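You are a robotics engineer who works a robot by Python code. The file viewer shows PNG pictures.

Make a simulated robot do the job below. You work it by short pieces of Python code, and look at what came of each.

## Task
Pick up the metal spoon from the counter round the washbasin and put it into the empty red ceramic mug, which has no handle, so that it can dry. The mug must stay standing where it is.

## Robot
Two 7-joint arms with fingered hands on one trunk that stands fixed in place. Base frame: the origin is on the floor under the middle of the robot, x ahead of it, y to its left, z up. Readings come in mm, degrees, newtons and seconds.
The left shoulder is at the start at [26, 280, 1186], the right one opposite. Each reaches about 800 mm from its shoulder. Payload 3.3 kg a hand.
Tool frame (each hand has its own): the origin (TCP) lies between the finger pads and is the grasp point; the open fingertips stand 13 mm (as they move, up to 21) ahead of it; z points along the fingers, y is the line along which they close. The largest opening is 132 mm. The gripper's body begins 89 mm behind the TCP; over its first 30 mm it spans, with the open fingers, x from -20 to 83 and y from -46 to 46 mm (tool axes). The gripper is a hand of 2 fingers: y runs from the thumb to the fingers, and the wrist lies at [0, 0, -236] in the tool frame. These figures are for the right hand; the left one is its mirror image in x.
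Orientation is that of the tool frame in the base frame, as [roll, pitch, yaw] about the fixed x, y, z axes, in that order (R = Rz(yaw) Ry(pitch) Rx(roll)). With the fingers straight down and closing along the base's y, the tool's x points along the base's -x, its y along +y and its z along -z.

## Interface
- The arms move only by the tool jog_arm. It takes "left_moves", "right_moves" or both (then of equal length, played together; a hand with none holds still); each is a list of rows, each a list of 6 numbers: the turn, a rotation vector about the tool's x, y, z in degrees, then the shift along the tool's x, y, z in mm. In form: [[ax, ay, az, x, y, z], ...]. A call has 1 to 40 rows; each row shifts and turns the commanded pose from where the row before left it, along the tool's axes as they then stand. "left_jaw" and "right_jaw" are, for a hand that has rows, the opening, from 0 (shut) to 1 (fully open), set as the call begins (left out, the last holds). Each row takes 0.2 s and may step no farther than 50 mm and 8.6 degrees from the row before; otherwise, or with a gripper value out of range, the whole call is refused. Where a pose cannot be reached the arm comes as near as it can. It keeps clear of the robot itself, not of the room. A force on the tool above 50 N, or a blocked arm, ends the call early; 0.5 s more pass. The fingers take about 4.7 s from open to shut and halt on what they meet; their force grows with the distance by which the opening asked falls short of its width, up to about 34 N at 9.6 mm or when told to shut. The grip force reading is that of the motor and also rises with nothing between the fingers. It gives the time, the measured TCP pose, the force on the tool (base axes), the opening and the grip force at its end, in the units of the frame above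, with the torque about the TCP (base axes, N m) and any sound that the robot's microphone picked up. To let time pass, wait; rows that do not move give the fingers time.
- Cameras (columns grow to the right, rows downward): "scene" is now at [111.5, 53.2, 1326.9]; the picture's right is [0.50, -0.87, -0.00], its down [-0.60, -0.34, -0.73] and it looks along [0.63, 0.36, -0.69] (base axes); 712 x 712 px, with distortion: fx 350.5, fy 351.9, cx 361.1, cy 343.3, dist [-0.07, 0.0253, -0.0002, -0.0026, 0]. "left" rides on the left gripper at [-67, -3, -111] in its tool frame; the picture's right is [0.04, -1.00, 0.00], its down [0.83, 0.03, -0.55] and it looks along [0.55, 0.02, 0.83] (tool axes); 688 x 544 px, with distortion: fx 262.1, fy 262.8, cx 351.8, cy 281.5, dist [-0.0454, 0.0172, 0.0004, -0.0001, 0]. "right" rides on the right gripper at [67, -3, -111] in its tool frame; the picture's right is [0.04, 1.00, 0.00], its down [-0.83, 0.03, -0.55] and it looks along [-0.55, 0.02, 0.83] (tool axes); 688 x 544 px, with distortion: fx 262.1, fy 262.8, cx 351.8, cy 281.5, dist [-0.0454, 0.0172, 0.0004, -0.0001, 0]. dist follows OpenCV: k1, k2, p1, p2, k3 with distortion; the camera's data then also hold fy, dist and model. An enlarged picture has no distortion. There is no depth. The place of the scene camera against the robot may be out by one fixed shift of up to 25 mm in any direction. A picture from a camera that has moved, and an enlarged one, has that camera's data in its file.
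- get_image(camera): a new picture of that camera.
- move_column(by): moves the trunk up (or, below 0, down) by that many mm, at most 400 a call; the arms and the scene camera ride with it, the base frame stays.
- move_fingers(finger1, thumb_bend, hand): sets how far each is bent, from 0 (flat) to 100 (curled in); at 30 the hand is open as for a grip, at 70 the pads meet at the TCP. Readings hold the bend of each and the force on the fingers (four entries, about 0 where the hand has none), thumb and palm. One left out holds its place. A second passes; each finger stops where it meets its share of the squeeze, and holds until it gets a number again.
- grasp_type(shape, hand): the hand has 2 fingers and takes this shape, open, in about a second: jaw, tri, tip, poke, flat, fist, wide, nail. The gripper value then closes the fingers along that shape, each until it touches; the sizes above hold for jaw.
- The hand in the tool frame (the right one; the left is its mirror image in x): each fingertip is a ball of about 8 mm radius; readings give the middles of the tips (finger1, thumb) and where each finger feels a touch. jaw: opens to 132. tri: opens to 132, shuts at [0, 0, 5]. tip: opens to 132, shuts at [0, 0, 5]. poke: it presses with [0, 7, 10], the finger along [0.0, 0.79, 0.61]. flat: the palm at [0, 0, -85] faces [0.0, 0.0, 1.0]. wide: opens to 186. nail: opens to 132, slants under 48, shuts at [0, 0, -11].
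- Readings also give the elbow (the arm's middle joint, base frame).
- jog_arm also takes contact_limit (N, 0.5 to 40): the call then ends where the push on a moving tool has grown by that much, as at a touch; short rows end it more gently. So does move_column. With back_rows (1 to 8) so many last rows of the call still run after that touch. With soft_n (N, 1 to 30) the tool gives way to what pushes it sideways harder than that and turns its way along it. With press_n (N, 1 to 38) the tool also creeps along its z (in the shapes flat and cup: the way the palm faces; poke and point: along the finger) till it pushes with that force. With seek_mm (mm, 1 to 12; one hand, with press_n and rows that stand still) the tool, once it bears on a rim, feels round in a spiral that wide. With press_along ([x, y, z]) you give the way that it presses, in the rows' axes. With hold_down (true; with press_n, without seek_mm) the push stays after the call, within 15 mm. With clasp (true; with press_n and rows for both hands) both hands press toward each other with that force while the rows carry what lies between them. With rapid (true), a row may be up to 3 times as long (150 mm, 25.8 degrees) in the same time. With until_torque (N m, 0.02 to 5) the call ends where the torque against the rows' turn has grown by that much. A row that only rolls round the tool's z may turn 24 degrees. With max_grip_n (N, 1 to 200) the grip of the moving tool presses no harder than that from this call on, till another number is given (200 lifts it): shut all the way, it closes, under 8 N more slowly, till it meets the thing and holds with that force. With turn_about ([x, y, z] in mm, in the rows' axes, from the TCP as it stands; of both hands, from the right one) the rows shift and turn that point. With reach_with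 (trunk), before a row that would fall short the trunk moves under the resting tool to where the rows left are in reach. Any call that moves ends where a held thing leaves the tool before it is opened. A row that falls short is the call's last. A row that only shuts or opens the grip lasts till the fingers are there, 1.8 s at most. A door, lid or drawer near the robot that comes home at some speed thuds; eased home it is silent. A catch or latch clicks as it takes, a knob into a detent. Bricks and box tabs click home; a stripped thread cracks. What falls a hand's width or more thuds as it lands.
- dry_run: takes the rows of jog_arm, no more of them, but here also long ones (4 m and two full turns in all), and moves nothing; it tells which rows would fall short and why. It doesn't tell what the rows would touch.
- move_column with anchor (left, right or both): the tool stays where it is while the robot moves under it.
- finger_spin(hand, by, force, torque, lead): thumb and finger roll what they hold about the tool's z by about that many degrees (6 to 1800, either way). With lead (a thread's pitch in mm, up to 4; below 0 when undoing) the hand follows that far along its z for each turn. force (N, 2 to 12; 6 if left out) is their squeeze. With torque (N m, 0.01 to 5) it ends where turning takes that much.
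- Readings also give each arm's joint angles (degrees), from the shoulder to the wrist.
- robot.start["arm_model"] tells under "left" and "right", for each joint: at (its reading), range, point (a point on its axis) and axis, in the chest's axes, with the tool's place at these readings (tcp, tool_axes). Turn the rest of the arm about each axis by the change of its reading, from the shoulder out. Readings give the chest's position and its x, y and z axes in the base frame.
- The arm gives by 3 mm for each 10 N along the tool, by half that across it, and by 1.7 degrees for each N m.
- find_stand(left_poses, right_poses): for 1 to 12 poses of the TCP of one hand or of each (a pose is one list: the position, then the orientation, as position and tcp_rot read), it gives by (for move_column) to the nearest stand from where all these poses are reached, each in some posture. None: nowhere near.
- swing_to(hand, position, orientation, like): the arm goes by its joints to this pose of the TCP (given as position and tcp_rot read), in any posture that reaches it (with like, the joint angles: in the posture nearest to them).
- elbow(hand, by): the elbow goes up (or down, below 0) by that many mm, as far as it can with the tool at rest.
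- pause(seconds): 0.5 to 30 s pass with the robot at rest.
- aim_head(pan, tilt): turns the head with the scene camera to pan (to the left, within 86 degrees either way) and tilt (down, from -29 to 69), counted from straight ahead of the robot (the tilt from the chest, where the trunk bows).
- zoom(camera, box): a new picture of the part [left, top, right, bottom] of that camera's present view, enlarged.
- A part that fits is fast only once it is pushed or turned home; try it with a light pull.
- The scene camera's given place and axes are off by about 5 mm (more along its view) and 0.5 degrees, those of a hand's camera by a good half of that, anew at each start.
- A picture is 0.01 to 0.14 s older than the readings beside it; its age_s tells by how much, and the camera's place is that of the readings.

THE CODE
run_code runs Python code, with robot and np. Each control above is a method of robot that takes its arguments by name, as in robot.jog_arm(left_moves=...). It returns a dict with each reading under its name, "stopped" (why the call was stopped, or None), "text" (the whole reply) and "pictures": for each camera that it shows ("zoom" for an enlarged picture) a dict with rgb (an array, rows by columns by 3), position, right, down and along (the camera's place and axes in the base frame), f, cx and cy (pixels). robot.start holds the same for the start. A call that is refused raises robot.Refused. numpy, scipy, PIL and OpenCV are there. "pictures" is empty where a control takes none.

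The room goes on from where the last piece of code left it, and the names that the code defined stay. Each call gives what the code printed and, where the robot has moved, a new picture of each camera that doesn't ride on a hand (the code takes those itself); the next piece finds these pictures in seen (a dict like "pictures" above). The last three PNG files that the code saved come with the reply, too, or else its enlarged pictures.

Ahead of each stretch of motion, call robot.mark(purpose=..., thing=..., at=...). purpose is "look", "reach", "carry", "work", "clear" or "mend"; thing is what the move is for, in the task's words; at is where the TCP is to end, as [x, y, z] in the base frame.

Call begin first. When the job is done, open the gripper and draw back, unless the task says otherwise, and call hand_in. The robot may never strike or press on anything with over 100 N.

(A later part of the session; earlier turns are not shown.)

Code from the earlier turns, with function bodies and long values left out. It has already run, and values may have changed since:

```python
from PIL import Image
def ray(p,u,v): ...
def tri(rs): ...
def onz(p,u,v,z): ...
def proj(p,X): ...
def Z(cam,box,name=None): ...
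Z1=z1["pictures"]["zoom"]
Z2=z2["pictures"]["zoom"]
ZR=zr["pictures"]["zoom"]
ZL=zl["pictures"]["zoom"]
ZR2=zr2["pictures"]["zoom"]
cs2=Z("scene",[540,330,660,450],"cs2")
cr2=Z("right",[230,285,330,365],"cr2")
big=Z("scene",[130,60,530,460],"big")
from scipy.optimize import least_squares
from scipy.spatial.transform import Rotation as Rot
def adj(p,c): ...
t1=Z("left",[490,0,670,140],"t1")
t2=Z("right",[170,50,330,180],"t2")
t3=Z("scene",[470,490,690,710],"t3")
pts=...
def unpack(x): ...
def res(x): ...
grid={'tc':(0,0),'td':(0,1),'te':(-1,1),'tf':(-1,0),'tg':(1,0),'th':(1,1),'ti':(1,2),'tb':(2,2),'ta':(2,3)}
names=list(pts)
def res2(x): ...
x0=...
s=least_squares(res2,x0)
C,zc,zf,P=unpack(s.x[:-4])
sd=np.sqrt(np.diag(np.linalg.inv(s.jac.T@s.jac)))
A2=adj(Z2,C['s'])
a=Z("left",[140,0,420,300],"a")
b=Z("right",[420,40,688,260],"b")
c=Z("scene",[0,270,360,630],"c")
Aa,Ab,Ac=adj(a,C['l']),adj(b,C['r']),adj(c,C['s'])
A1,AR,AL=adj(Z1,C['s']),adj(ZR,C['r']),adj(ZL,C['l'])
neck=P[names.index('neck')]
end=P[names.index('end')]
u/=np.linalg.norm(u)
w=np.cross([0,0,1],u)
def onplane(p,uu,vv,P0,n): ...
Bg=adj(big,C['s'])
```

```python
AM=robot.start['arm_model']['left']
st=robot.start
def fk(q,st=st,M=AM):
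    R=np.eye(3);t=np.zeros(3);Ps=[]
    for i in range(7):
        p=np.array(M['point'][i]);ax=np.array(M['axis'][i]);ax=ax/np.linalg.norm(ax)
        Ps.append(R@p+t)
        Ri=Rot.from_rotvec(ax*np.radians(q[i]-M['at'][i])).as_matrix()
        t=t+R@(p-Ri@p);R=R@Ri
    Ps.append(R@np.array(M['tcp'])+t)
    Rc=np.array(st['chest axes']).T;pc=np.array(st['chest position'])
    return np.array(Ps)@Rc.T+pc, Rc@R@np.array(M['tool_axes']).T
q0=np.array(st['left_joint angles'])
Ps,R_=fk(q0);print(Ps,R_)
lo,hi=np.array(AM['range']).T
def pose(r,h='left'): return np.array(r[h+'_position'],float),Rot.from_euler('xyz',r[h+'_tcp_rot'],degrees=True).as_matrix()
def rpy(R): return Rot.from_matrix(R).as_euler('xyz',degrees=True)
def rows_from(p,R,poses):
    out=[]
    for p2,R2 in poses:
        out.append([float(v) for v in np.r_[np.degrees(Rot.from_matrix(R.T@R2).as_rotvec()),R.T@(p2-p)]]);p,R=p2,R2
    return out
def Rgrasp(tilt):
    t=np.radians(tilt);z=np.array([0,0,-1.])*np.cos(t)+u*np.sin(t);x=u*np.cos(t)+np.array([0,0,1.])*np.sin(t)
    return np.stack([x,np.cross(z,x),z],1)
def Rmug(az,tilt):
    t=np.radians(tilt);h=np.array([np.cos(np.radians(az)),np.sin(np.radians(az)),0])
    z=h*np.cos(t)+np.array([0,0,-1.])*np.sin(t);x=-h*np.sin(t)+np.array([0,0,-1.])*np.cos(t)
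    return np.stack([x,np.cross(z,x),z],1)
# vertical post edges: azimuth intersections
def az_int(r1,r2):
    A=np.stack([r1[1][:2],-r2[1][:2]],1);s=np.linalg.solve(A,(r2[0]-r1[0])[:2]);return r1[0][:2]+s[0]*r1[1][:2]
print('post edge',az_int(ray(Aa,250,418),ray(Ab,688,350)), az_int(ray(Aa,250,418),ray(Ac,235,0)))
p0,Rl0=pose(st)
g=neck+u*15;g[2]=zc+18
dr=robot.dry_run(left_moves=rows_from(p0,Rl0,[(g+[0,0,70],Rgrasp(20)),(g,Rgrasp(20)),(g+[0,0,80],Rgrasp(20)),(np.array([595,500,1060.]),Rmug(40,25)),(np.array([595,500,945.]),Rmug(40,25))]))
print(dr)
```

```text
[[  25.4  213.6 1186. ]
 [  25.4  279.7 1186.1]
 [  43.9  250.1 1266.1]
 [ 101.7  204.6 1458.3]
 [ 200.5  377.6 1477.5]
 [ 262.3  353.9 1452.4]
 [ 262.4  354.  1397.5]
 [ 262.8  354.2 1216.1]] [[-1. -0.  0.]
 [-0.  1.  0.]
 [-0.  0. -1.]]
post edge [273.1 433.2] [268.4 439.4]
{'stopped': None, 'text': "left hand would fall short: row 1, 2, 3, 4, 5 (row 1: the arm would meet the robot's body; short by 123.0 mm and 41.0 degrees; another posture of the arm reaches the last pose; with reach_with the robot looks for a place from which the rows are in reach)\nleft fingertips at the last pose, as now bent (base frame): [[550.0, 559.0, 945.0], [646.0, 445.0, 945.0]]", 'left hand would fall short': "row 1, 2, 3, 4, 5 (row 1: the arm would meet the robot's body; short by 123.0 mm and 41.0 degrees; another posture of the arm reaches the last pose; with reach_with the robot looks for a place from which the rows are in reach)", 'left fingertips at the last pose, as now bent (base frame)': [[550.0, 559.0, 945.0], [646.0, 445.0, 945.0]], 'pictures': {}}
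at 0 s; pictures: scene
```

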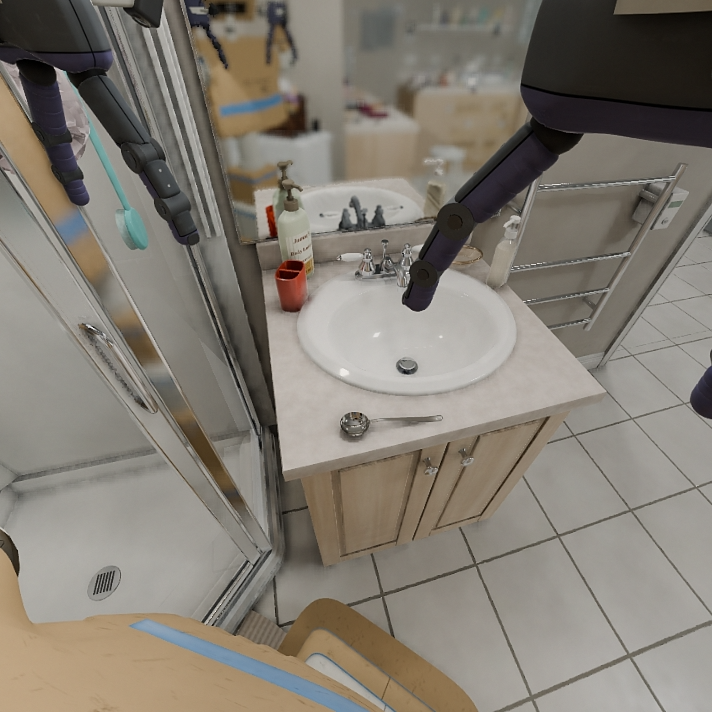

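```python
def ik(p,R,qi,qref=None,wq=0.02,st=st):
    qref=qi if qref is None else qref
    def f(q):
        Ps,Rq=fk(q,st)
        return np.r_[Ps[-1]-p,np.degrees(Rot.from_matrix(R.T@Rq).as_rotvec())*3,(q-qref)*wq]
    s=least_squares(f,np.clip(qi,lo+.01,hi-.01),bounds=(lo,hi),max_nfev=60)
    return s.x,np.linalg.norm(s.fun[:6])
rng=np.random.default_rng(0)
def family(p,R,n=30):
    out=[]
    for k in range(n):
        q,e=ik(p,R,rng.uniform(lo,hi))
        if e<1.5: out.append(q)
    out.sort(key=lambda q:q[2])
    last=None
    for q in out:
        if last is None or np.abs(q-last).max()>8:
            Ps,_=fk(q);print(np.round(q),'elbow',np.round(Ps[3]),'w',np.round(Ps[4]));last=q
    return out
import time;t=time.time()
print('start');family(fk(q0)[0][-1],Rl0,25)
print('grasp');fg=family(g,Rgrasp(15),25)
print('mug');fm=family(np.array([595,500,945.]),Rmug(45,20),25)
print(time.time()-t)
```

```text
start
[168. -20. 118. 104.  84.  69. -69.] elbow [ 102.  206. 1458.] w [ 202.  378. 1478.]
grasp
[ 116.   18. -147.  105.  -25.    5.   29.] elbow [ 291.  355. 1283.] w [ 370.  245. 1136.]
[ 108.   27. -130.  104.  -41.    1.   22.] elbow [ 290.  391. 1245.] w [ 374.  245. 1136.]
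[  94.   33. -107.  102.  -60.   -5.   15.] elbow [ 285.  415. 1190.] w [ 381.  248. 1137.]
[ 83.  34. -89. 100. -73. -11.  10.] elbow [ 279.  420. 1148.] w [ 387.  251. 1136.]
[ 73.  33. -72.  97. -84. -17.   6.] elbow [ 274.  414. 1110.] w [ 393.  256. 1134.]
mug
[  90.   39. -112.   79.  -58.  -67. -100.] elbow [ 267.  444. 1169.] w [ 427.  348. 1095.]
[  83.   44.  -99.   81.  -50.  -72. -116.] elbow [ 252.  461. 1146.] w [ 418.  364. 1090.]
[  62.   49.  -78.   86.    0.  -79. -172.] elbow [ 214.  481. 1087.] w [ 383.  385. 1039.]
[ 58.  48. -75.  86.  16. -79. 172.] elbow [ 210.  476. 1072.] w [ 378.  380. 1021.]
[ 49.  41. -64.  82.  46. -74. 138.] elbow [ 208.  449. 1033.] w [378. 354. 989.]
[ 35.  13. -18.  79.  60. -47.  86.] elbow [204. 338. 961.] w [396. 296. 994.]
[ 34.   6.  -7.  80.  57. -40.  77.] elbow [205. 306. 957.] w [ 399.  289. 1002.]
[ 37.  -9.  15.  82.  47. -28.  59.] elbow [214. 241. 965.] w [ 402.  282. 1020.]
[ 39. -15.  25.  83.  42. -24.  52.] elbow [220. 217. 976.] w [ 402.  282. 1027.]
[ 45. -23.  41.  84.  33. -19.  42.] elbow [ 231.  185. 1001.] w [ 402.  283. 1035.]
[ 97. -23. 138.  85. -22. -15. -14.] elbow [ 302.  183. 1190.] w [ 406.  286. 1053.]
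[100. -19. 147.  85. -28. -17. -20.] elbow [ 306.  201. 1205.] w [ 408.  286. 1056.]
3.399857997894287
at 0 s; pictures: none, as the robot has not moved
```

```python
for up,tilt in ((0,30),(120,25),(200,25),(260,25)):
    dz=np.array([0,0,up])
    print('== up',up,'tilt',tilt);print('grasp');family(g-dz,Rgrasp(tilt),25)
    print('mug');family(np.array([595,500,945.])-dz,Rmug(35,tilt),25)
print(robot.find_stand(left_poses=[list(map(float,np.r_[g,rpy(Rgrasp(25))])),list(map(float,np.r_[595,500,945,rpy(Rmug(35,25))])),list(map(float,np.r_[595,500,1060,rpy(Rmug(35,25))]))])['text'])
```

```text
== up 0 tilt 30
grasp
[ 112.   33. -147.  113.  -13.   -9.   16.] elbow [ 270.  425. 1253.] w [ 341.  309. 1107.]
[  98.   44. -121.  112.  -34.  -11.    8.] elbow [ 252.  465. 1196.] w [ 343.  311. 1106.]
[  92.   46. -113.  112.  -39.  -12.    6.] elbow [ 247.  471. 1178.] w [ 344.  312. 1105.]
[ 81.  48. -95. 111. -49. -15.   2.] elbow [ 237.  477. 1143.] w [ 346.  314. 1104.]
[ 71.  48. -81. 110. -58. -17.  -1.] elbow [ 229.  477. 1115.] w [ 348.  316. 1103.]
[ 62.  46. -67. 109. -66. -20.  -3.] elbow [ 222.  472. 1086.] w [ 350.  318. 1102.]
[ 49.  40. -46. 108. -79. -25.  -8.] elbow [ 213.  453. 1043.] w [ 354.  323. 1098.]
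[  17.  -11.   -0.  112.   35. -113. -172.] elbow [130. 224. 918.] w [ 304.  233. 1017.]
[111. -23. 144. 110.  62. -18.  45.] elbow [ 291.  181. 1258.] w [ 353.  302. 1111.]
mug
[ 113.   36. -147.   88.  -41.  -42.  -96.] elbow [ 262.  440. 1251.] w [ 406.  374. 1130.]
[  88.   53. -100.   87.  -45.  -56. -128.] elbow [ 224.  494. 1168.] w [ 398.  406. 1123.]
[  64.   54.  -65.   89.  -38.  -64. -153.] elbow [ 201.  500. 1107.] w [ 385.  422. 1104.]
[ 42.  47. -36.  91. -17. -70. 172.] elbow [ 180.  482. 1042.] w [ 369.  422. 1067.]
[ 37.  43. -29.  91.  -4. -71. 155.] elbow [ 175.  467. 1018.] w [ 365.  412. 1050.]
[ 33.  37. -24.  91.  10. -71. 135.] elbow [174. 445. 996.] w [ 364.  396. 1034.]
[ 32.  33. -21.  91.  18. -70. 125.] elbow [176. 432. 986.] w [ 366.  386. 1028.]
[ 32.  26. -16.  90.  30. -67. 106.] elbow [182. 401. 971.] w [ 372.  366. 1022.]
[ 32.  21. -11.  89.  36. -65.  95.] elbow [187. 378. 963.] w [ 377.  354. 1023.]
[ 35.   6.   4.  87.  45. -56.  67.] elbow [207. 310. 958.] w [ 390.  329. 1035.]
[-66. 147.  27.  88. -39. -40. -92.] elbow [ 267.  427. 1260.] w [ 407.  370. 1130.]
[ 55. -23.  52.  89.  36. -36.  22.] elbow [ 258.  187. 1035.] w [ 403.  318. 1078.]
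== up 120 tilt 25
grasp
[  92.   24. -147.   95.   -9.   -9.   13.] elbow [ 298.  385. 1165.] w [356. 290. 999.]
[  72.   38. -107.   93.  -35.  -15.   -7.] elbow [ 255.  437. 1094.] w [359. 298. 995.]
[ 56.  39. -81.  91. -48. -21. -18.] elbow [ 227.  441. 1049.] w [361. 305. 991.]
[ 49.  38. -69.  90. -54. -25. -23.] elbow [ 214.  437. 1027.] w [362. 309. 987.]
[ 30.  26. -31.  86. -72. -41. -40.] elbow [175. 394. 962.] w [362. 323. 969.]
[ 24.  16. -12.  83. -80. -53. -50.] elbow [160. 354. 937.] w [357. 330. 954.]
[ 23.  10.  -2.  82. -84. -60. -56.] elbow [154. 329. 928.] w [354. 331. 945.]
[ 20. -20.   9.  87.  65. -89. 147.] elbow [138. 184. 933.] w [336. 199. 951.]
[ 15. -20.  11.  93.  36. -90. 172.] elbow [115. 184. 924.] w [312. 213. 938.]
[ 26. -23.  15.  82.  84. -85. 124.] elbow [163. 174. 951.] w [361. 198. 964.]
[  13.  -21.   15.   94.   15.  -90. -172.] elbow [107. 183. 922.] w [302. 227. 930.]
mug
[  86.   35. -138.   72.  -21.  -54. -110.] elbow [ 270.  433. 1139.] w [396. 385. 991.]
[  82.   39. -129.   73.  -16.  -56. -121.] elbow [ 258.  447. 1127.] w [390. 394. 987.]
[  54.   46.  -86.   73.   10.  -57. -172.] elbow [ 202.  471. 1053.] w [360. 408. 948.]
[ 45.  44. -71.  73.  18. -55. 172.] elbow [ 188.  464. 1027.] w [354. 402. 934.]
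[ 32.  36. -47.  71.  27. -50. 146.] elbow [168. 435. 984.] w [350. 383. 917.]
[ 24.  19. -16.  71.  31. -38. 112.] elbow [157. 368. 940.] w [355. 352. 911.]
[ 25.   2.  11.  72.  26. -29.  85.] elbow [167. 296. 931.] w [363. 334. 920.]
[ 29.  -7.  27.  72.  21. -24.  70.] elbow [182. 257. 940.] w [368. 329. 928.]
[ 42. -20.  61.  73.   8. -19.  42.] elbow [220. 204. 981.] w [374. 324. 939.]
[ 63. -23. 101.  73.  -8. -19.  12.] elbow [ 268.  191. 1048.] w [381. 323. 949.]
[ 76. -18. 126.  73. -17. -22.  -7.] elbow [ 293.  210. 1092.] w [387. 322. 955.]
== up 200 tilt 25
grasp
[  78.   19. -147.   77.   -3.   -6.    9.] elbow [ 291.  361. 1095.] w [352. 289. 918.]
[ 43.  31. -72.  73. -41. -21. -38.] elbow [204. 409. 994.] w [354. 307. 908.]
[ 38.  30. -63.  72. -44. -24. -43.] elbow [193. 404. 981.] w [352. 311. 904.]
[ 27.  23. -37.  70. -51. -35. -60.] elbow [163. 380. 948.] w [345. 319. 892.]
[ 21.  17. -21.  69. -54. -44. -72.] elbow [145. 354. 930.] w [336. 322. 880.]
[ 74. -23. 134.  72.  45. -26.  71.] elbow [ 282.  185. 1083.] w [371. 269. 924.]
[ 78. -17. 147.  73.  40. -20.  61.] elbow [ 295.  208. 1097.] w [367. 276. 923.]
mug
[  67.   29. -130.   50.   -7.  -49. -121.] elbow [ 258.  404. 1060.] w [385. 386. 906.]
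[  61.   33. -115.   51.    3.  -49. -140.] elbow [ 240.  417. 1043.] w [374. 395. 896.]
[  53.   34.  -99.   50.   12.  -48. -159.] elbow [ 222.  421. 1022.] w [363. 397. 882.]
[ 40.  31. -71.  48.  24. -41. 172.] elbow [197. 408. 987.] w [351. 385. 862.]
[ 31.  22. -39.  46.  30. -29. 141.] elbow [181. 373. 957.] w [351. 362. 851.]
[ 30.  19. -29.  46.  30. -25. 132.] elbow [179. 360. 950.] w [353. 355. 852.]
[ 28.  10.  -5.  47.  27. -16. 110.] elbow [178. 327. 941.] w [359. 343. 857.]
[ 28.   5.   7.  48.  23. -12.  98.] elbow [181. 309. 940.] w [362. 339. 861.]
[33. -5. 37. 50. 13. -5. 71.] elbow [195. 271. 948.] w [366. 337. 869.]
[37. -9. 53. 51.  6. -4. 56.] elbow [207. 255. 958.] w [367. 337. 871.]
[ 40. -11.  65.  51.   0.  -3.  46.] elbow [217. 247. 967.] w [368. 337. 872.]
[ 44. -13.  75.  51.  -4.  -3.  37.] elbow [226. 242. 976.] w [368. 337. 872.]
[ 47. -13.  84.  50.  -8.  -4.  29.] elbow [234. 240. 985.] w [369. 336. 872.]
[ 57. -12. 112.  49. -19.  -8.   6.] elbow [ 258.  245. 1012.] w [373. 332. 874.]
[ 66.  -5. 143.  47. -28. -17. -22.] elbow [ 279.  269. 1041.] w [384. 328. 881.]
== up 260 tilt 25
grasp
[  65.   14. -147.   58.    1.    0.    9.] elbow [ 271.  335. 1038.] w [345. 286. 858.]
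[  57.   21. -120.   57.  -13.   -2.  -13.] elbow [ 249.  362. 1017.] w [346. 287. 858.]
[ 43.  24. -82.  54. -30. -10. -42.] elbow [211. 371. 979.] w [348. 297. 854.]
[ 36.  22. -64.  52. -35. -16. -55.] elbow [193. 366. 962.] w [346. 304. 849.]
[ 27.  17. -38.  51. -40. -28. -76.] elbow [168. 348. 940.] w [336. 311. 838.]
[  20.    7.  -10.   52.  -38.  -42. -102.] elbow [142. 312. 920.] w [316. 307. 822.]
[  19.  -18.   33.   58.   -1.  -60. -172.] elbow [134. 204. 925.] w [301. 243. 822.]
[ 23. -22.  41.  57.  10. -60. 172.] elbow [146. 188. 936.] w [310. 231. 830.]
[ 57. -21. 116.  51.  40. -29.  91.] elbow [ 250.  198. 1017.] w [365. 258. 865.]
[ 64. -15. 139.  52.  37. -18.  73.] elbow [ 268.  222. 1033.] w [363. 273. 864.]
mug
by: 0.0
at 0 s; pictures: scene
```

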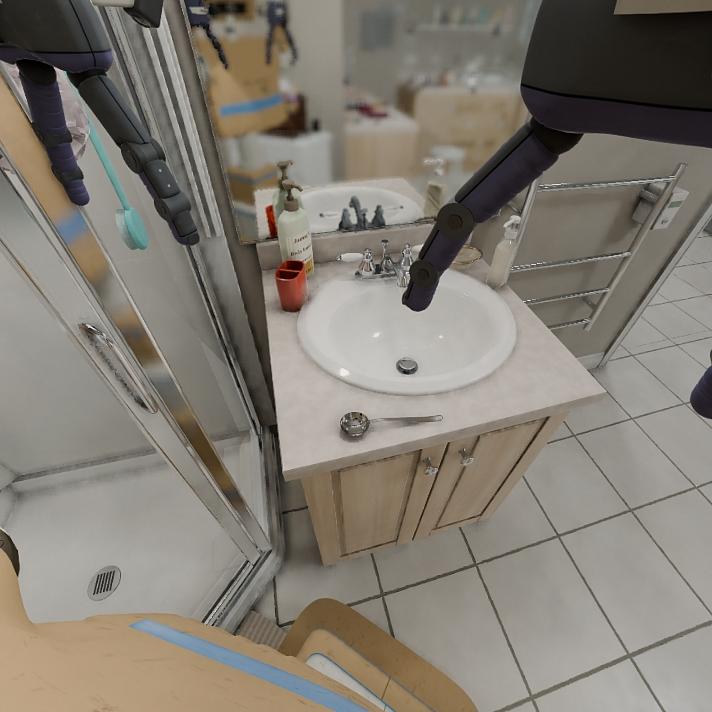

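```python
def shower_clear(X):
    X=np.atleast_2d(X)[:,:2];c=np.array([271,437.])
    def seg(a,b):
        t=np.clip((X-a)@(b-a)/((b-a)@(b-a)),0,1);return np.linalg.norm(X-a-t[:,None]*(b-a),axis=1)
    d=np.minimum(seg(c,np.array([-300,447.])),seg(c,c+[320,320]))
    inside=(X[:,1]>437)&(X[:,1]-X[:,0]>166)
    return np.where(inside,-d,d)
def handpts(op):
    h=op/2+17
    return np.array([[0,s*h,5] for s in(-1,1)]+[[x,s*max(h,50),-50] for s in(-1,1) for x in(-12,12)]+[[x,y,z] for x in(-83,22) for y in(-46,46) for z in(-89,-140)])
def report(qs,ops):
    for q,op in zip(qs,ops):
        Ps,R=fk(q);H=handpts(op)@R.T+Ps[-1]
        print(np.round(q),'tcp',np.round(Ps[-1]),'el',np.round(Ps[3]),'hand',round(shower_clear(H).min()),'wrist',np.round(shower_clear(Ps[4:7])))
for tilt in (35,40):
    print('tilt',tilt)
    for hz in (0,60,120):
        q,e=ik(g+[0,0,hz],Rgrasp(tilt),np.array([111,-18,142,110,62,-18,45.]),np.array([111,-10,135,110,62,-18,45.]));print(hz,np.round(q),round(e,1))
    for az in (30,45):
      for zz in (945,1060):
        q,e=ik(np.array([595,500,zz]),Rmug(az,tilt),np.array([100,-15,138,85,0,-18,0.]));print('mug',az,zz,np.round(q),round(e,1))
TILT=36
qp,e=ik(g+[0,0,70],Rgrasp(TILT),np.array([111,-18,142,110,62,-18,45.]))
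report([q0+(qp-q0)*s for s in np.linspace(0,1,11)],np.linspace(132,35,11))
```

```text
tilt 35
0 [109. -19. 145. 111.  66. -22.  38.] 0.0
60 [120. -21. 142. 117.  70. -16.  38.] 0.0
120 [130. -23. 140. 120.  73.  -7.  41.] 0.0
mug 30 945 [102. -18. 123.  90.  17. -26. -35.] 0.0
mug 30 1060 [119. -19. 121.  94.  29. -16. -46.] 0.0
mug 45 945 [103. -21. 128.  84.   5.  -7. -22.] 0.0
mug 45 1060 [118. -23. 125.  88.  16.   1. -30.] 0.0
tilt 40
0 [107. -14. 146. 111.  70. -25.  30.] 0.0
60 [118. -16. 144. 118.  73. -19.  31.] 0.0
120 [128. -18. 141. 122.  75. -11.  34.] 0.0
mug 30 945 [105. -16. 123.  87.  24. -20. -40.] 0.0
mug 30 1060 [121. -16. 121.  89.  33.  -8. -48.] 0.0
mug 45 945 [105. -19. 128.  82.  12.  -3. -25.] 0.0
mug 45 1060 [120. -20. 125.  84.  21.   7. -32.] 0.0
[169. -20. 118. 104.  84.  69. -69.] tcp [ 263.  354. 1216.] el [ 102.  205. 1458.] hand 0 wrist [61. 83. 83.]
[164. -20. 120. 105.  82.  61. -58.] tcp [ 296.  332. 1187.] el [ 125.  204. 1451.] hand 27 wrist [64. 89. 94.]
[159. -20. 123. 107.  81.  52. -48.] tcp [ 326.  310. 1157.] el [ 147.  203. 1441.] hand 58 wrist [ 67. 101. 110.]
[154. -20. 125. 108.  80.  44. -37.] tcp [ 352.  288. 1126.] el [ 169.  203. 1429.] hand 91 wrist [ 71. 114. 127.]
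[150. -20. 128. 110.  78.  36. -27.] tcp [ 373.  267. 1095.] el [ 189.  202. 1416.] hand 110 wrist [ 80. 127. 143.]
[145. -20. 130. 111.  77.  27. -16.] tcp [ 391.  248. 1063.] el [ 208.  201. 1401.] hand 112 wrist [ 91. 138. 158.]
[140. -20. 133. 112.  75.  19.  -5.] tcp [ 405.  230. 1032.] el [ 225.  200. 1384.] hand 115 wrist [102. 146. 169.]
[136. -20. 135. 114.  74.  10.   5.] tcp [ 415.  215. 1001.] el [ 241.  200. 1366.] hand 118 wrist [111. 152. 178.]
[131. -20. 138. 115.  73.   2.  16.] tcp [421. 201. 970.] el [ 256.  199. 1347.] hand 126 wrist [117. 156. 185.]
[126. -20. 140. 117.  71.  -6.  27.] tcp [424. 191. 939.] el [ 268.  198. 1327.] hand 142 wrist [122. 158. 189.]
[121. -20. 143. 118.  70. -15.  37.] tcp [423. 182. 910.] el [ 279.  197. 1306.] hand 146 wrist [126. 159. 191.]
at 0 s; pictures: none, as the robot has not moved
```

```python
from scipy.spatial.transform import Slerp
TILT=38
def ease(n):
    s=np.linspace(0,1,n+1)[1:];return s*s*(3-2*s)
def jpath(pa,Ra,qa,pb,Rb,qb,ss,st=st):
    Pa,Fa=fk(qa,st);Pb,Fb=fk(qb,st);da=pa-Pa[-1];db=pb-Pb[-1]
    ra=Rot.from_matrix(Ra@Fa.T).as_rotvec();rb=Rot.from_matrix(Rb@Fb.T).as_rotvec();out=[]
    for s in ss:
        Ps,F=fk(qa+(qb-qa)*s,st);out.append((Ps[-1]+da*(1-s)+db*s,(Rot.from_rotvec(ra*(1-s)+rb*s)*Rot.from_matrix(F)).as_matrix()))
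    return out
g=neck+u*20;g[2]=zc+18
Rg=Rgrasp(TILT);pre=g-Rg[:,2]*25+[0,0,35]
qp,e=ik(pre,Rg,np.array([117,-16,140,118,72,-18,33.]));print(qp,e)
path=jpath(p0,Rl0,q0,pre,Rg,qp,ease(26))
rows=rows_from(p0,Rl0,path);A_=np.array(rows);print(np.linalg.norm(A_[:,:3],axis=1).max(),np.linalg.norm(A_[:,3:],axis=1).max())
print(robot.dry_run(left_moves=rows)['text'])
for az in (30,40):
    Rm=Rmug(az,TILT);hov=np.array([595,500,1060.])
    qh,e=ik(hov,Rm,np.array([120,-16,125,89,30,-8,-40.]));print(qh,e)
    full=path[1::2]+[(g,Rg),(pre,Rg)]+jpath(pre,Rg,qp,hov,Rm,qh,np.linspace(0,1,11)[1:])+[(hov-[0,0,120],Rm)]
    print(len(full),robot.dry_run(left_moves=rows_from(p0,Rl0,full))['text'])
report([qp+(qh-qp)*s for s in np.linspace(0,1,11)],[10]*11)
```

```text
[117.  -16.9 141.5 118.5  73.3 -18.   31.1] 0.000615976031279038
7.830167780417846 24.41901063671058
every row is in reach
left fingertips at the last pose, as now bent (base frame): [[359.0, 143.0, 892.0], [478.0, 233.0, 892.0]]
[120.5 -16.6 121.4  91.   30.7 -10.9 -47.9] 0.0020951745766249817
26 every row is in reach
left fingertips at the last pose, as now bent (base frame): [[561.0, 565.0, 939.0], [635.0, 436.0, 939.0]]
[119.1 -20.4 122.7  88.1  23.   -1.6 -35.9] 0.0027418204574543273
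26 every row is in reach
left fingertips at the last pose, as now bent (base frame): [[550.0, 558.0, 939.0], [646.0, 444.0, 939.0]]
[117. -17. 141. 119.  73. -18.  31.] tcp [417. 190. 895.] el [ 291.  212. 1288.] hand 134 wrist [107. 143. 176.]
[117. -17. 140. 115.  68. -16.  24.] tcp [431. 221. 888.] el [ 291.  211. 1289.] hand 123 wrist [111. 140. 169.]
[117. -18. 138. 112.  63. -15.  18.] tcp [447. 254. 886.] el [ 290.  210. 1290.] hand 103 wrist [115. 139. 165.]
[118. -18. 136. 109.  58. -13.  11.] tcp [465. 288. 890.] el [ 289.  209. 1292.] hand 97 wrist [120. 140. 164.]
[118. -18. 134. 106.  53. -11.   4.] tcp [484. 322. 898.] el [ 288.  208. 1293.] hand 94 wrist [126. 143. 163.]
[118. -19. 132. 103.  48. -10.  -2.] tcp [504. 356. 912.] el [ 287.  206. 1295.] hand 94 wrist [132. 146. 163.]
[118. -19. 130. 100.  43.  -8.  -9.] tcp [524. 390. 931.] el [ 286.  205. 1296.] hand 97 wrist [139. 149. 164.]
[118. -19. 128.  97.  38.  -7. -16.] tcp [543. 421. 956.] el [ 285.  204. 1298.] hand 103 wrist [145. 154. 165.]
[119. -20. 126.  94.  33.  -5. -22.] tcp [562. 451. 986.] el [ 284.  203. 1299.] hand 111 wrist [152. 158. 167.]
[119. -20. 125.  91.  28.  -3. -29.] tcp [ 579.  477. 1021.] el [ 283.  202. 1301.] hand 121 wrist [158. 163. 169.]
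[119. -20. 123.  88.  23.  -2. -36.] tcp [ 595.  500. 1060.] el [ 282.  200. 1302.] hand 128 wrist [165. 168. 172.]
at 0 s; pictures: scene
```

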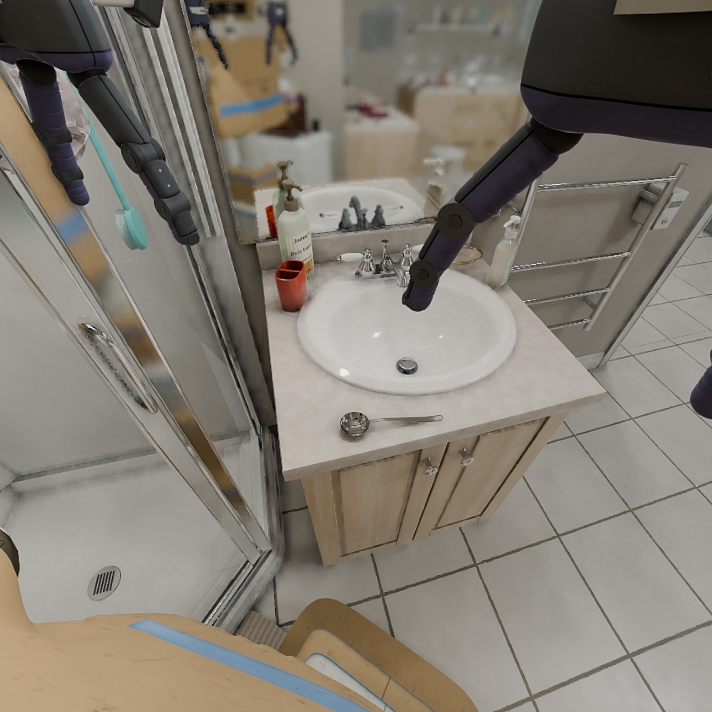

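```python
robot.mark(purpose="reach",thing="metal spoon",at=[float(v) for v in g])
r1=robot.jog_arm(left_moves=rows,left_jaw=0.26)
print(r1['text'])
L1=robot.get_image(camera="left")["pictures"]["left"];Image.fromarray(L1['rgb']).save("L1.png")
R1=robot.get_image(camera="right")["pictures"]["right"];Image.fromarray(R1['rgb']).save("R1.png")
```

```text
clock: 6.4
left_position: [416.5, 189.8, 896.5]
left_tcp_rot: [-179.6, -38.1, -53.2]
left_ft_force: [1.2, -0.5, 0.7]
left_wrist_torque: [0.03, 0.01, 0.0]
left_gripper_width: 33.8
left_finger_force: 0.1
left_shape: jaw
left_bend: [60.0, 60.0]
left_finger forces: [0.0, 0.0, 0.0, 0.1, 0.1, 0.0]
left_fingertips: [[0.1, 25.2, 4.7], [-0.1, -25.8, 5.4]]
left_joint angles: [120.5, -13.9, 146.7, 120.9, 67.9, -17.1, 28.9]
left_elbow: [288.0, 225.3, 1302.3]
right_position: [282.4, 26.1, 1213.8]
right_tcp_rot: [-179.9, -0.1, -179.9]
right_ft_force: [-0.1, -0.6, -1.0]
right_wrist_torque: [-0.03, 0.01, 0.0]
right_gripper_width: 132.1
right_finger_force: 0.0
right_shape: jaw
right_bend: [30.0, 30.0]
right_finger forces: [0.0, 0.0, 0.0, 0.0, 0.1, 0.1]
right_fingertips: [[0.3, 73.7, 6.0], [0.4, -73.5, 5.0]]
right_joint angles: [168.6, -15.4, -132.8, 75.4, 5.5, 84.5, 144.6]
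right_elbow: [108.5, -183.4, 1448.1]
left joints allow a turn about the tool's z of: [110.0, -140.0]
trunk travel left (down, up): [-467.0, 294.0]
chest position: [9.7, 0.3, 1185.2]
chest axes: [[0.9995, 0.0, -0.0312], [0.0, 1.0, -0.001], [0.0312, 0.001, 0.9995]]
head pan, tilt: [30.0, 43.3]
at 6 s; pictures: scene, L1.png, R1.png
```

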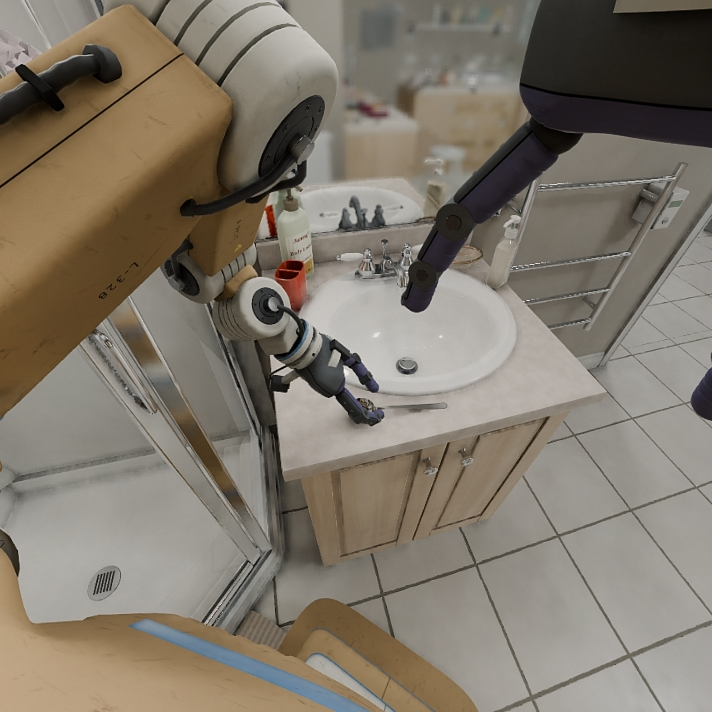

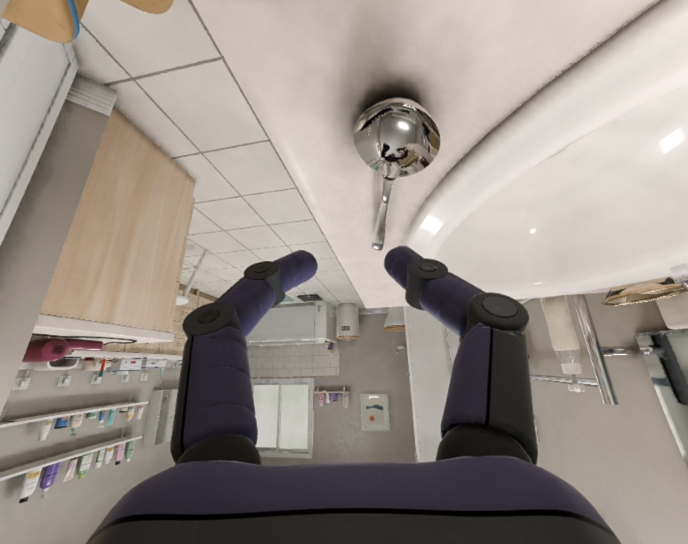

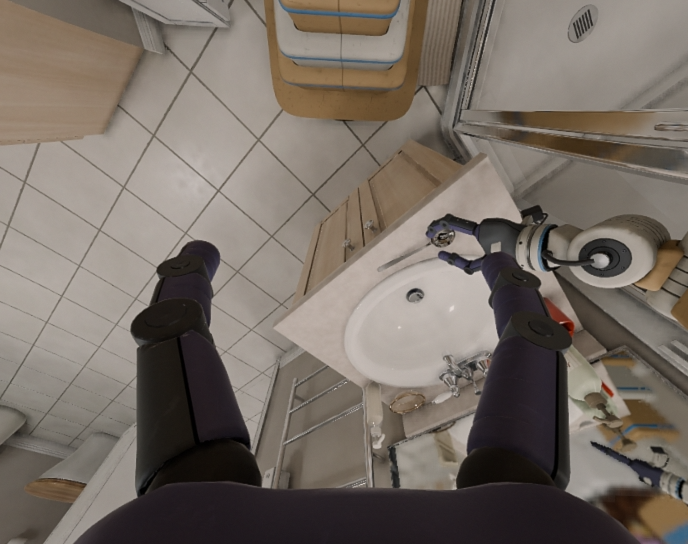

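```python
Zs=Z("scene",[335,350,455,470],"Zs");Zl=Z("left",[275,85,515,290],"Zl");Zr=Z("right",[365,195,475,295],"Zr")
```

```text
at 6 s; pictures: Zs.png, Zl.png, Zr.png
```

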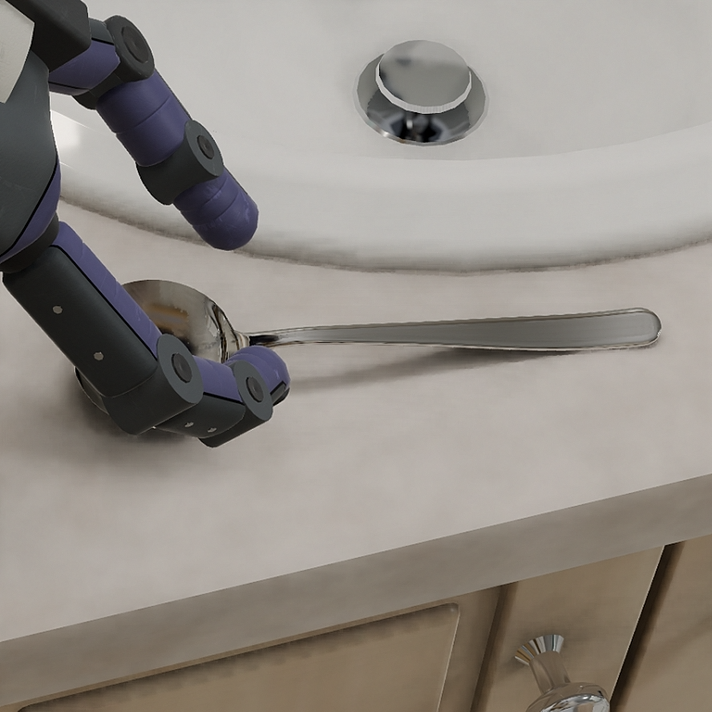

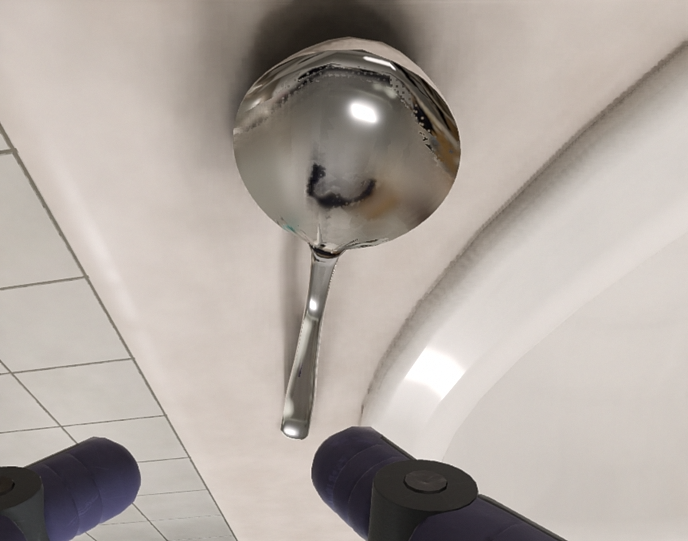

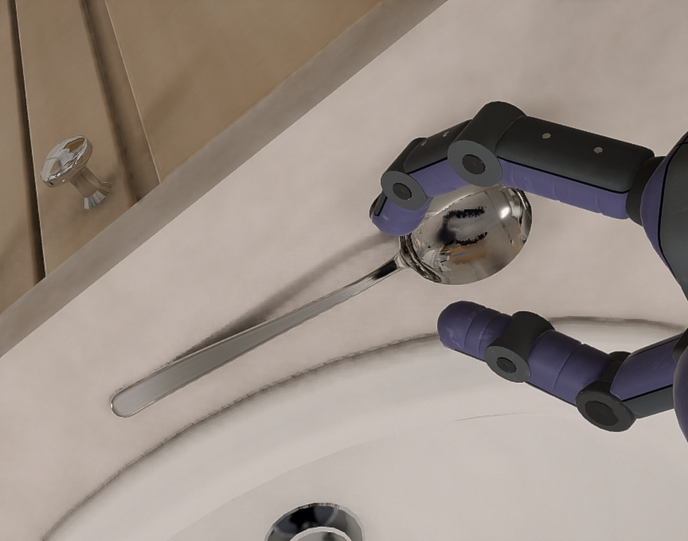

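```python
p1,Rl1=pose(r1)
def adjL(p,Rt):
    c=C['l'];return adj(p,np.r_[Rt@Rl0.T@c[:3],Rt@Rl0.T@c[3:]])
As,Ar,Al=adj(Zs,C['s']),adj(Zr,C['r']),adjL(Zl,Rl1)
for nm,Lc in (('adj',Al),('raw',Zl)):
    n2=tri([ray(As,243,342),ray(Ar,401,260),ray(Lc,325,252)]);e2=tri([ray(As,660,326),ray(Ar,111,407),ray(Lc,294,437)])
    print(nm,n2,e2)
print('SR',tri([ray(As,243,342),ray(Ar,401,260)]),tri([ray(As,660,326),ray(Ar,111,407)]))
tips=np.array(r1['left_fingertips'])@Rl1.T+p1
print(tips);print(proj(As,tips),proj(Ar,tips),proj(Al,tips),proj(Zl,tips))
print('fr corner',tri([ray(adjL(L1,Rl1),365,307),ray(adj(cs2,C['s']),389,362),ray(adj(cr2,C['r']),297,287)]),tri([ray(L1,365,307),ray(adj(cs2,C['s']),389,362),ray(adj(cr2,C['r']),297,287)]))
neck2=tri([ray(As,243,342),ray(Ar,401,260),ray(Al,325,252)])[0];end2=tri([ray(As,660,326),ray(Ar,111,407),ray(Al,294,437)])[0]
u2=(end2-neck2)*[1,1,0];u2/=np.linalg.norm(u2);w2=np.cross([0,0,1],u2);print(np.degrees(np.arctan2(u2[1],u2[0])))
print('basin edge',[np.round([(X-neck2)@u2,(X-neck2)@w2]) for X in [onz(Ar,*uv,zc) for uv in [(640,320),(560,318),(430,337),(350,356),(250,395),(150,452)]]])
```

```text
adj (array([442.9, 197.8, 836.7]), [0.9, 0.2, 1.1]) (array([521.5,  95.7, 822.8]), [0.7, 0.5, 0.2])
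raw (array([442.7, 197.9, 836. ]), [1.4, 0.7, 2.2]) (array([521.2,  95.5, 821.9]), [1.6, 0.3, 1.9])
SR (array([441.5, 196.9, 840.3]), [0.1, 0.1]) (array([517.6,  95.1, 828.6]), [0.4, 0.4])
[[398.2 172.3 892.7]
 [439.1 202.8 892.3]]
[[257.  383.6]
 [228.3 227.4]] [[395.  207.1]
 [457.9 319.7]] [[ 97.5 476.5]
 [353.7 464.9]] [[100.4 483.8]
 [358.  472.6]]
fr corner (array([ 714.9, -166.5,  814.4]), [3.1, 1.4, 1.7]) (array([ 713.7, -167. ,  813.6]), [6.0, 2.9, 3.2])
-52.40561133767513
basin edge [array([-67.,  89.]), array([-41.,  69.]), array([ 6., 47.]), array([36., 36.]), array([79., 29.]), array([127.,  29.])]
at 6 s; pictures: none, as the robot has not moved
```

```python
for p,L in ((As,[(270,337),(300,334),(340,333)]),(Ar,[(380,275),(352,291),(320,307)])):
    print([(round((X-neck2)@u2),round(X[2],1)) for X in [onplane(p,*uv,neck2,w2) for uv in L]])
u=u2;Rg=Rgrasp(TILT)
gc=neck2+u2*19;gc[2]=838.0
g=gc-Rg[:,2]*5
def bez(cp,s):
    cp=[np.array(c,float) for c in cp]
    while len(cp)>1: cp=[a*(1-s)+b*s for a,b in zip(cp,cp[1:])]
    return cp[0]
def curve(cp,Ra,Rb,ss,rs=None):
    sl=Slerp([0,1],Rot.from_matrix([Ra,Rb]));rs=ss if rs is None else rs
    return [(bez(cp,s),sl(min(1,max(0,t))).as_matrix()) for s,t in zip(ss,rs)]
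path=curve([p1,g+[0,0,40],g+[0,0,25],g],Rl1,Rg,ease(10))
rows=rows_from(p1,Rl1,path)
d=robot.dry_run(left_moves=rows);print(d['text'])
if 'every row is in reach' in d['text']:
    robot.mark(purpose="reach",thing="metal spoon",at=[float(v) for v in g])
    r2=robot.jog_arm(left_moves=rows);print(g,r2['text'])
    Zs=Z("scene",[335,350,455,470],"Zs");Zl=Z("left",[235,170,475,360],"Zl");Zr=Z("right",[365,195,475,295],"Zr")
```

```text
[(8, np.float64(839.2)), (17, np.float64(839.1)), (29, np.float64(837.6))]
[(9, np.float64(839.0)), (21, np.float64(838.8)), (35, np.float64(837.1))]
every row is in reach
left fingertips at the last pose, as now bent (base frame): [[434.0, 168.0, 837.0], [474.0, 199.0, 837.0]]
[452.6 185.2 841.9] clock: 8.8
left_position: [452.7, 184.9, 842.1]
left_tcp_rot: [180.0, -38.2, -52.6]
left_ft_force: [-0.2, -0.4, -0.1]
left_wrist_torque: [0.01, -0.04, 0.01]
left_gripper_width: 33.8
left_finger_force: 0.2
left_shape: jaw
left_bend: [60.0, 60.0]
left_finger forces: [0.0, 0.1, 0.0, 0.1, 0.1, 0.0]
left_fingertips: [[0.1, 25.2, 4.7], [-0.1, -25.8, 5.4]]
left_joint angles: [109.5, -13.8, 147.7, 105.3, 63.8, -20.6, 38.5]
left_elbow: [306.2, 224.9, 1251.5]
right_position: [282.4, 26.1, 1213.8]
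right_tcp_rot: [-179.9, -0.1, -179.9]
right_ft_force: [0.1, 0.1, 0.2]
right_wrist_torque: [0.03, -0.02, -0.03]
right_gripper_width: 132.1
right_finger_force: 0.1
right_shape: jaw
right_bend: [30.0, 30.0]
right_finger forces: [0.1, 0.1, 0.1, 0.0, 0.0, 0.0]
right_fingertips: [[0.3, 73.7, 6.0], [0.4, -73.5, 5.0]]
right_joint angles: [168.6, -15.4, -132.8, 75.5, 5.5, 84.5, 144.6]
right_elbow: [104.9, -183.5, 1450.1]
left joints allow a turn about the tool's z of: [60.0, -130.0]
trunk travel left (down, up): [-467.0, 294.0]
chest position: [10.0, 0.3, 1185.4]
chest axes: [[0.9995, 0.0, -0.0314], [0.0, 1.0, -0.001], [0.0314, 0.001, 0.9995]]
head pan, tilt: [30.0, 43.3]
at 9 s; pictures: scene, Zs.png, Zl.png, Zr.png
```

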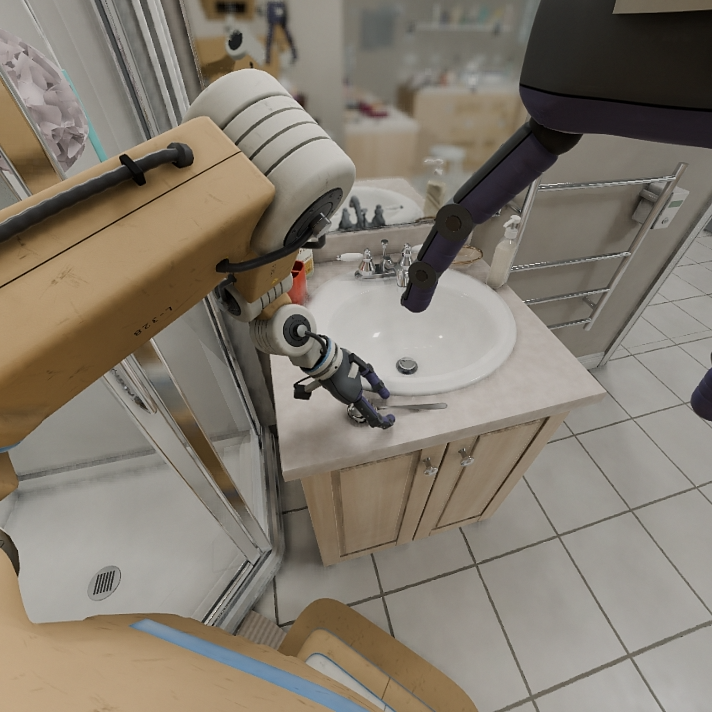

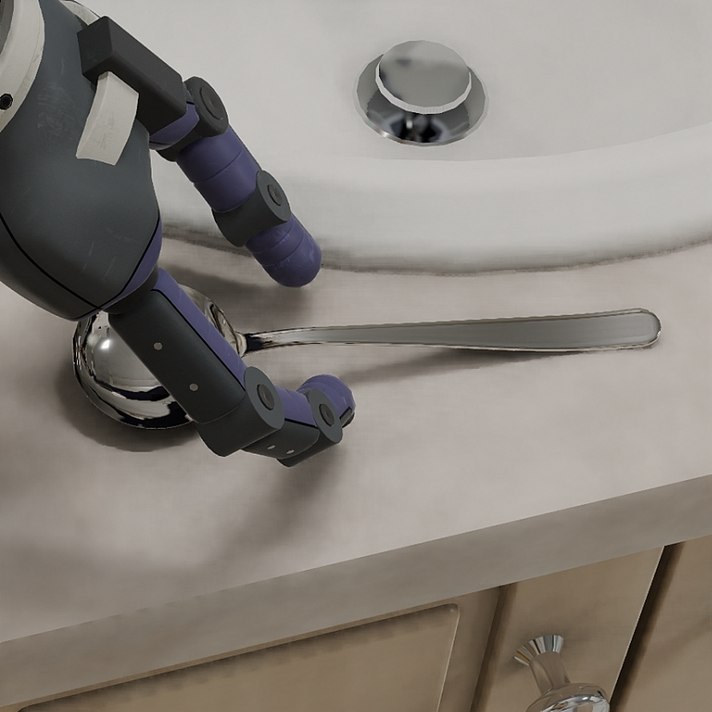

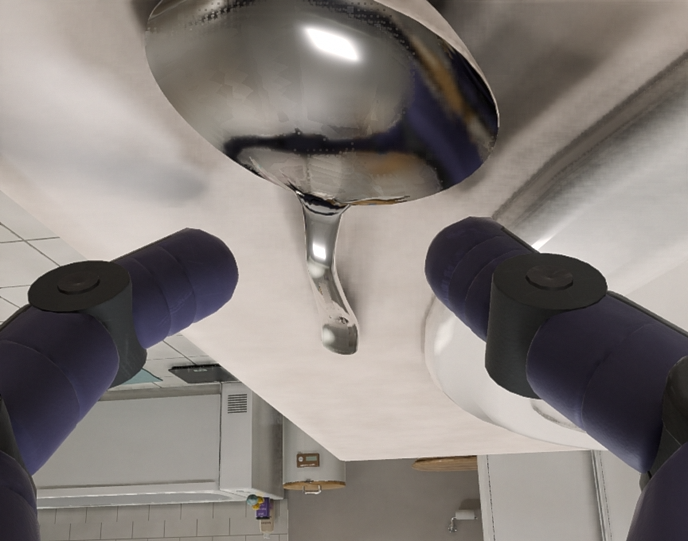

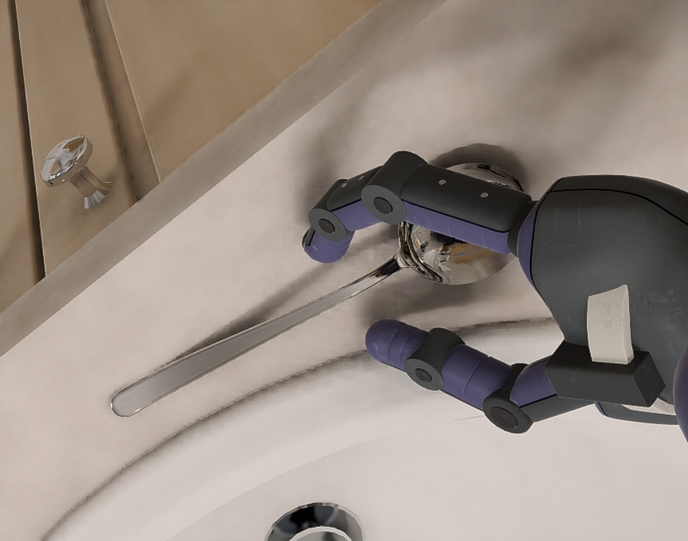

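```python
def brief(r):
    for k in ('stopped','clock','left_position','left_tcp_rot','left_ft_force','left_wrist_torque','left_gripper_width','left_finger_force','left_finger forces','left_fingertips','left_joint angles','left_elbow','chest position'): print(k,r.get(k))
    for k in r:
        if k not in r1: print(k,r[k])
robot.mark(purpose="reach",thing="metal spoon",at=[float(v) for v in g])
r3=robot.jog_arm(left_moves=[[0,0,0,0,0,0]],left_jaw=0.0,max_grip_n=18);brief(r3)
Zs=Z("scene",[335,350,455,470],"Zs");Zl=Z("left",[235,170,475,360],"Zl");Zr=Z("right",[365,195,475,295],"Zr")
```

```text
stopped None
clock 10.9
left_position [453.6, 184.1, 846.7]
left_tcp_rot [-179.8, -38.4, -52.6]
left_ft_force [-1.1, -0.8, 10.0]
left_wrist_torque [-0.01, -0.01, -0.04]
left_gripper_width 2.6
left_finger_force 1.8
left_finger forces [0.0, 0.1, 0.0, 0.0, 0.0, 0.0]
left_fingertips [[0.3, 6.0, 3.5], [0.2, -3.9, 2.4]]
left_joint angles [109.9, -13.8, 147.7, 105.4, 64.1, -20.5, 38.5]
left_elbow [305.9, 222.1, 1253.4]
chest position [9.0, 0.3, 1185.6]
left_mean force [0.07, -0.42, 1.99]
right_mean force [0.08, 0.11, 0.12]
at 11 s; pictures: scene, Zs.png, Zl.png, Zr.png
```

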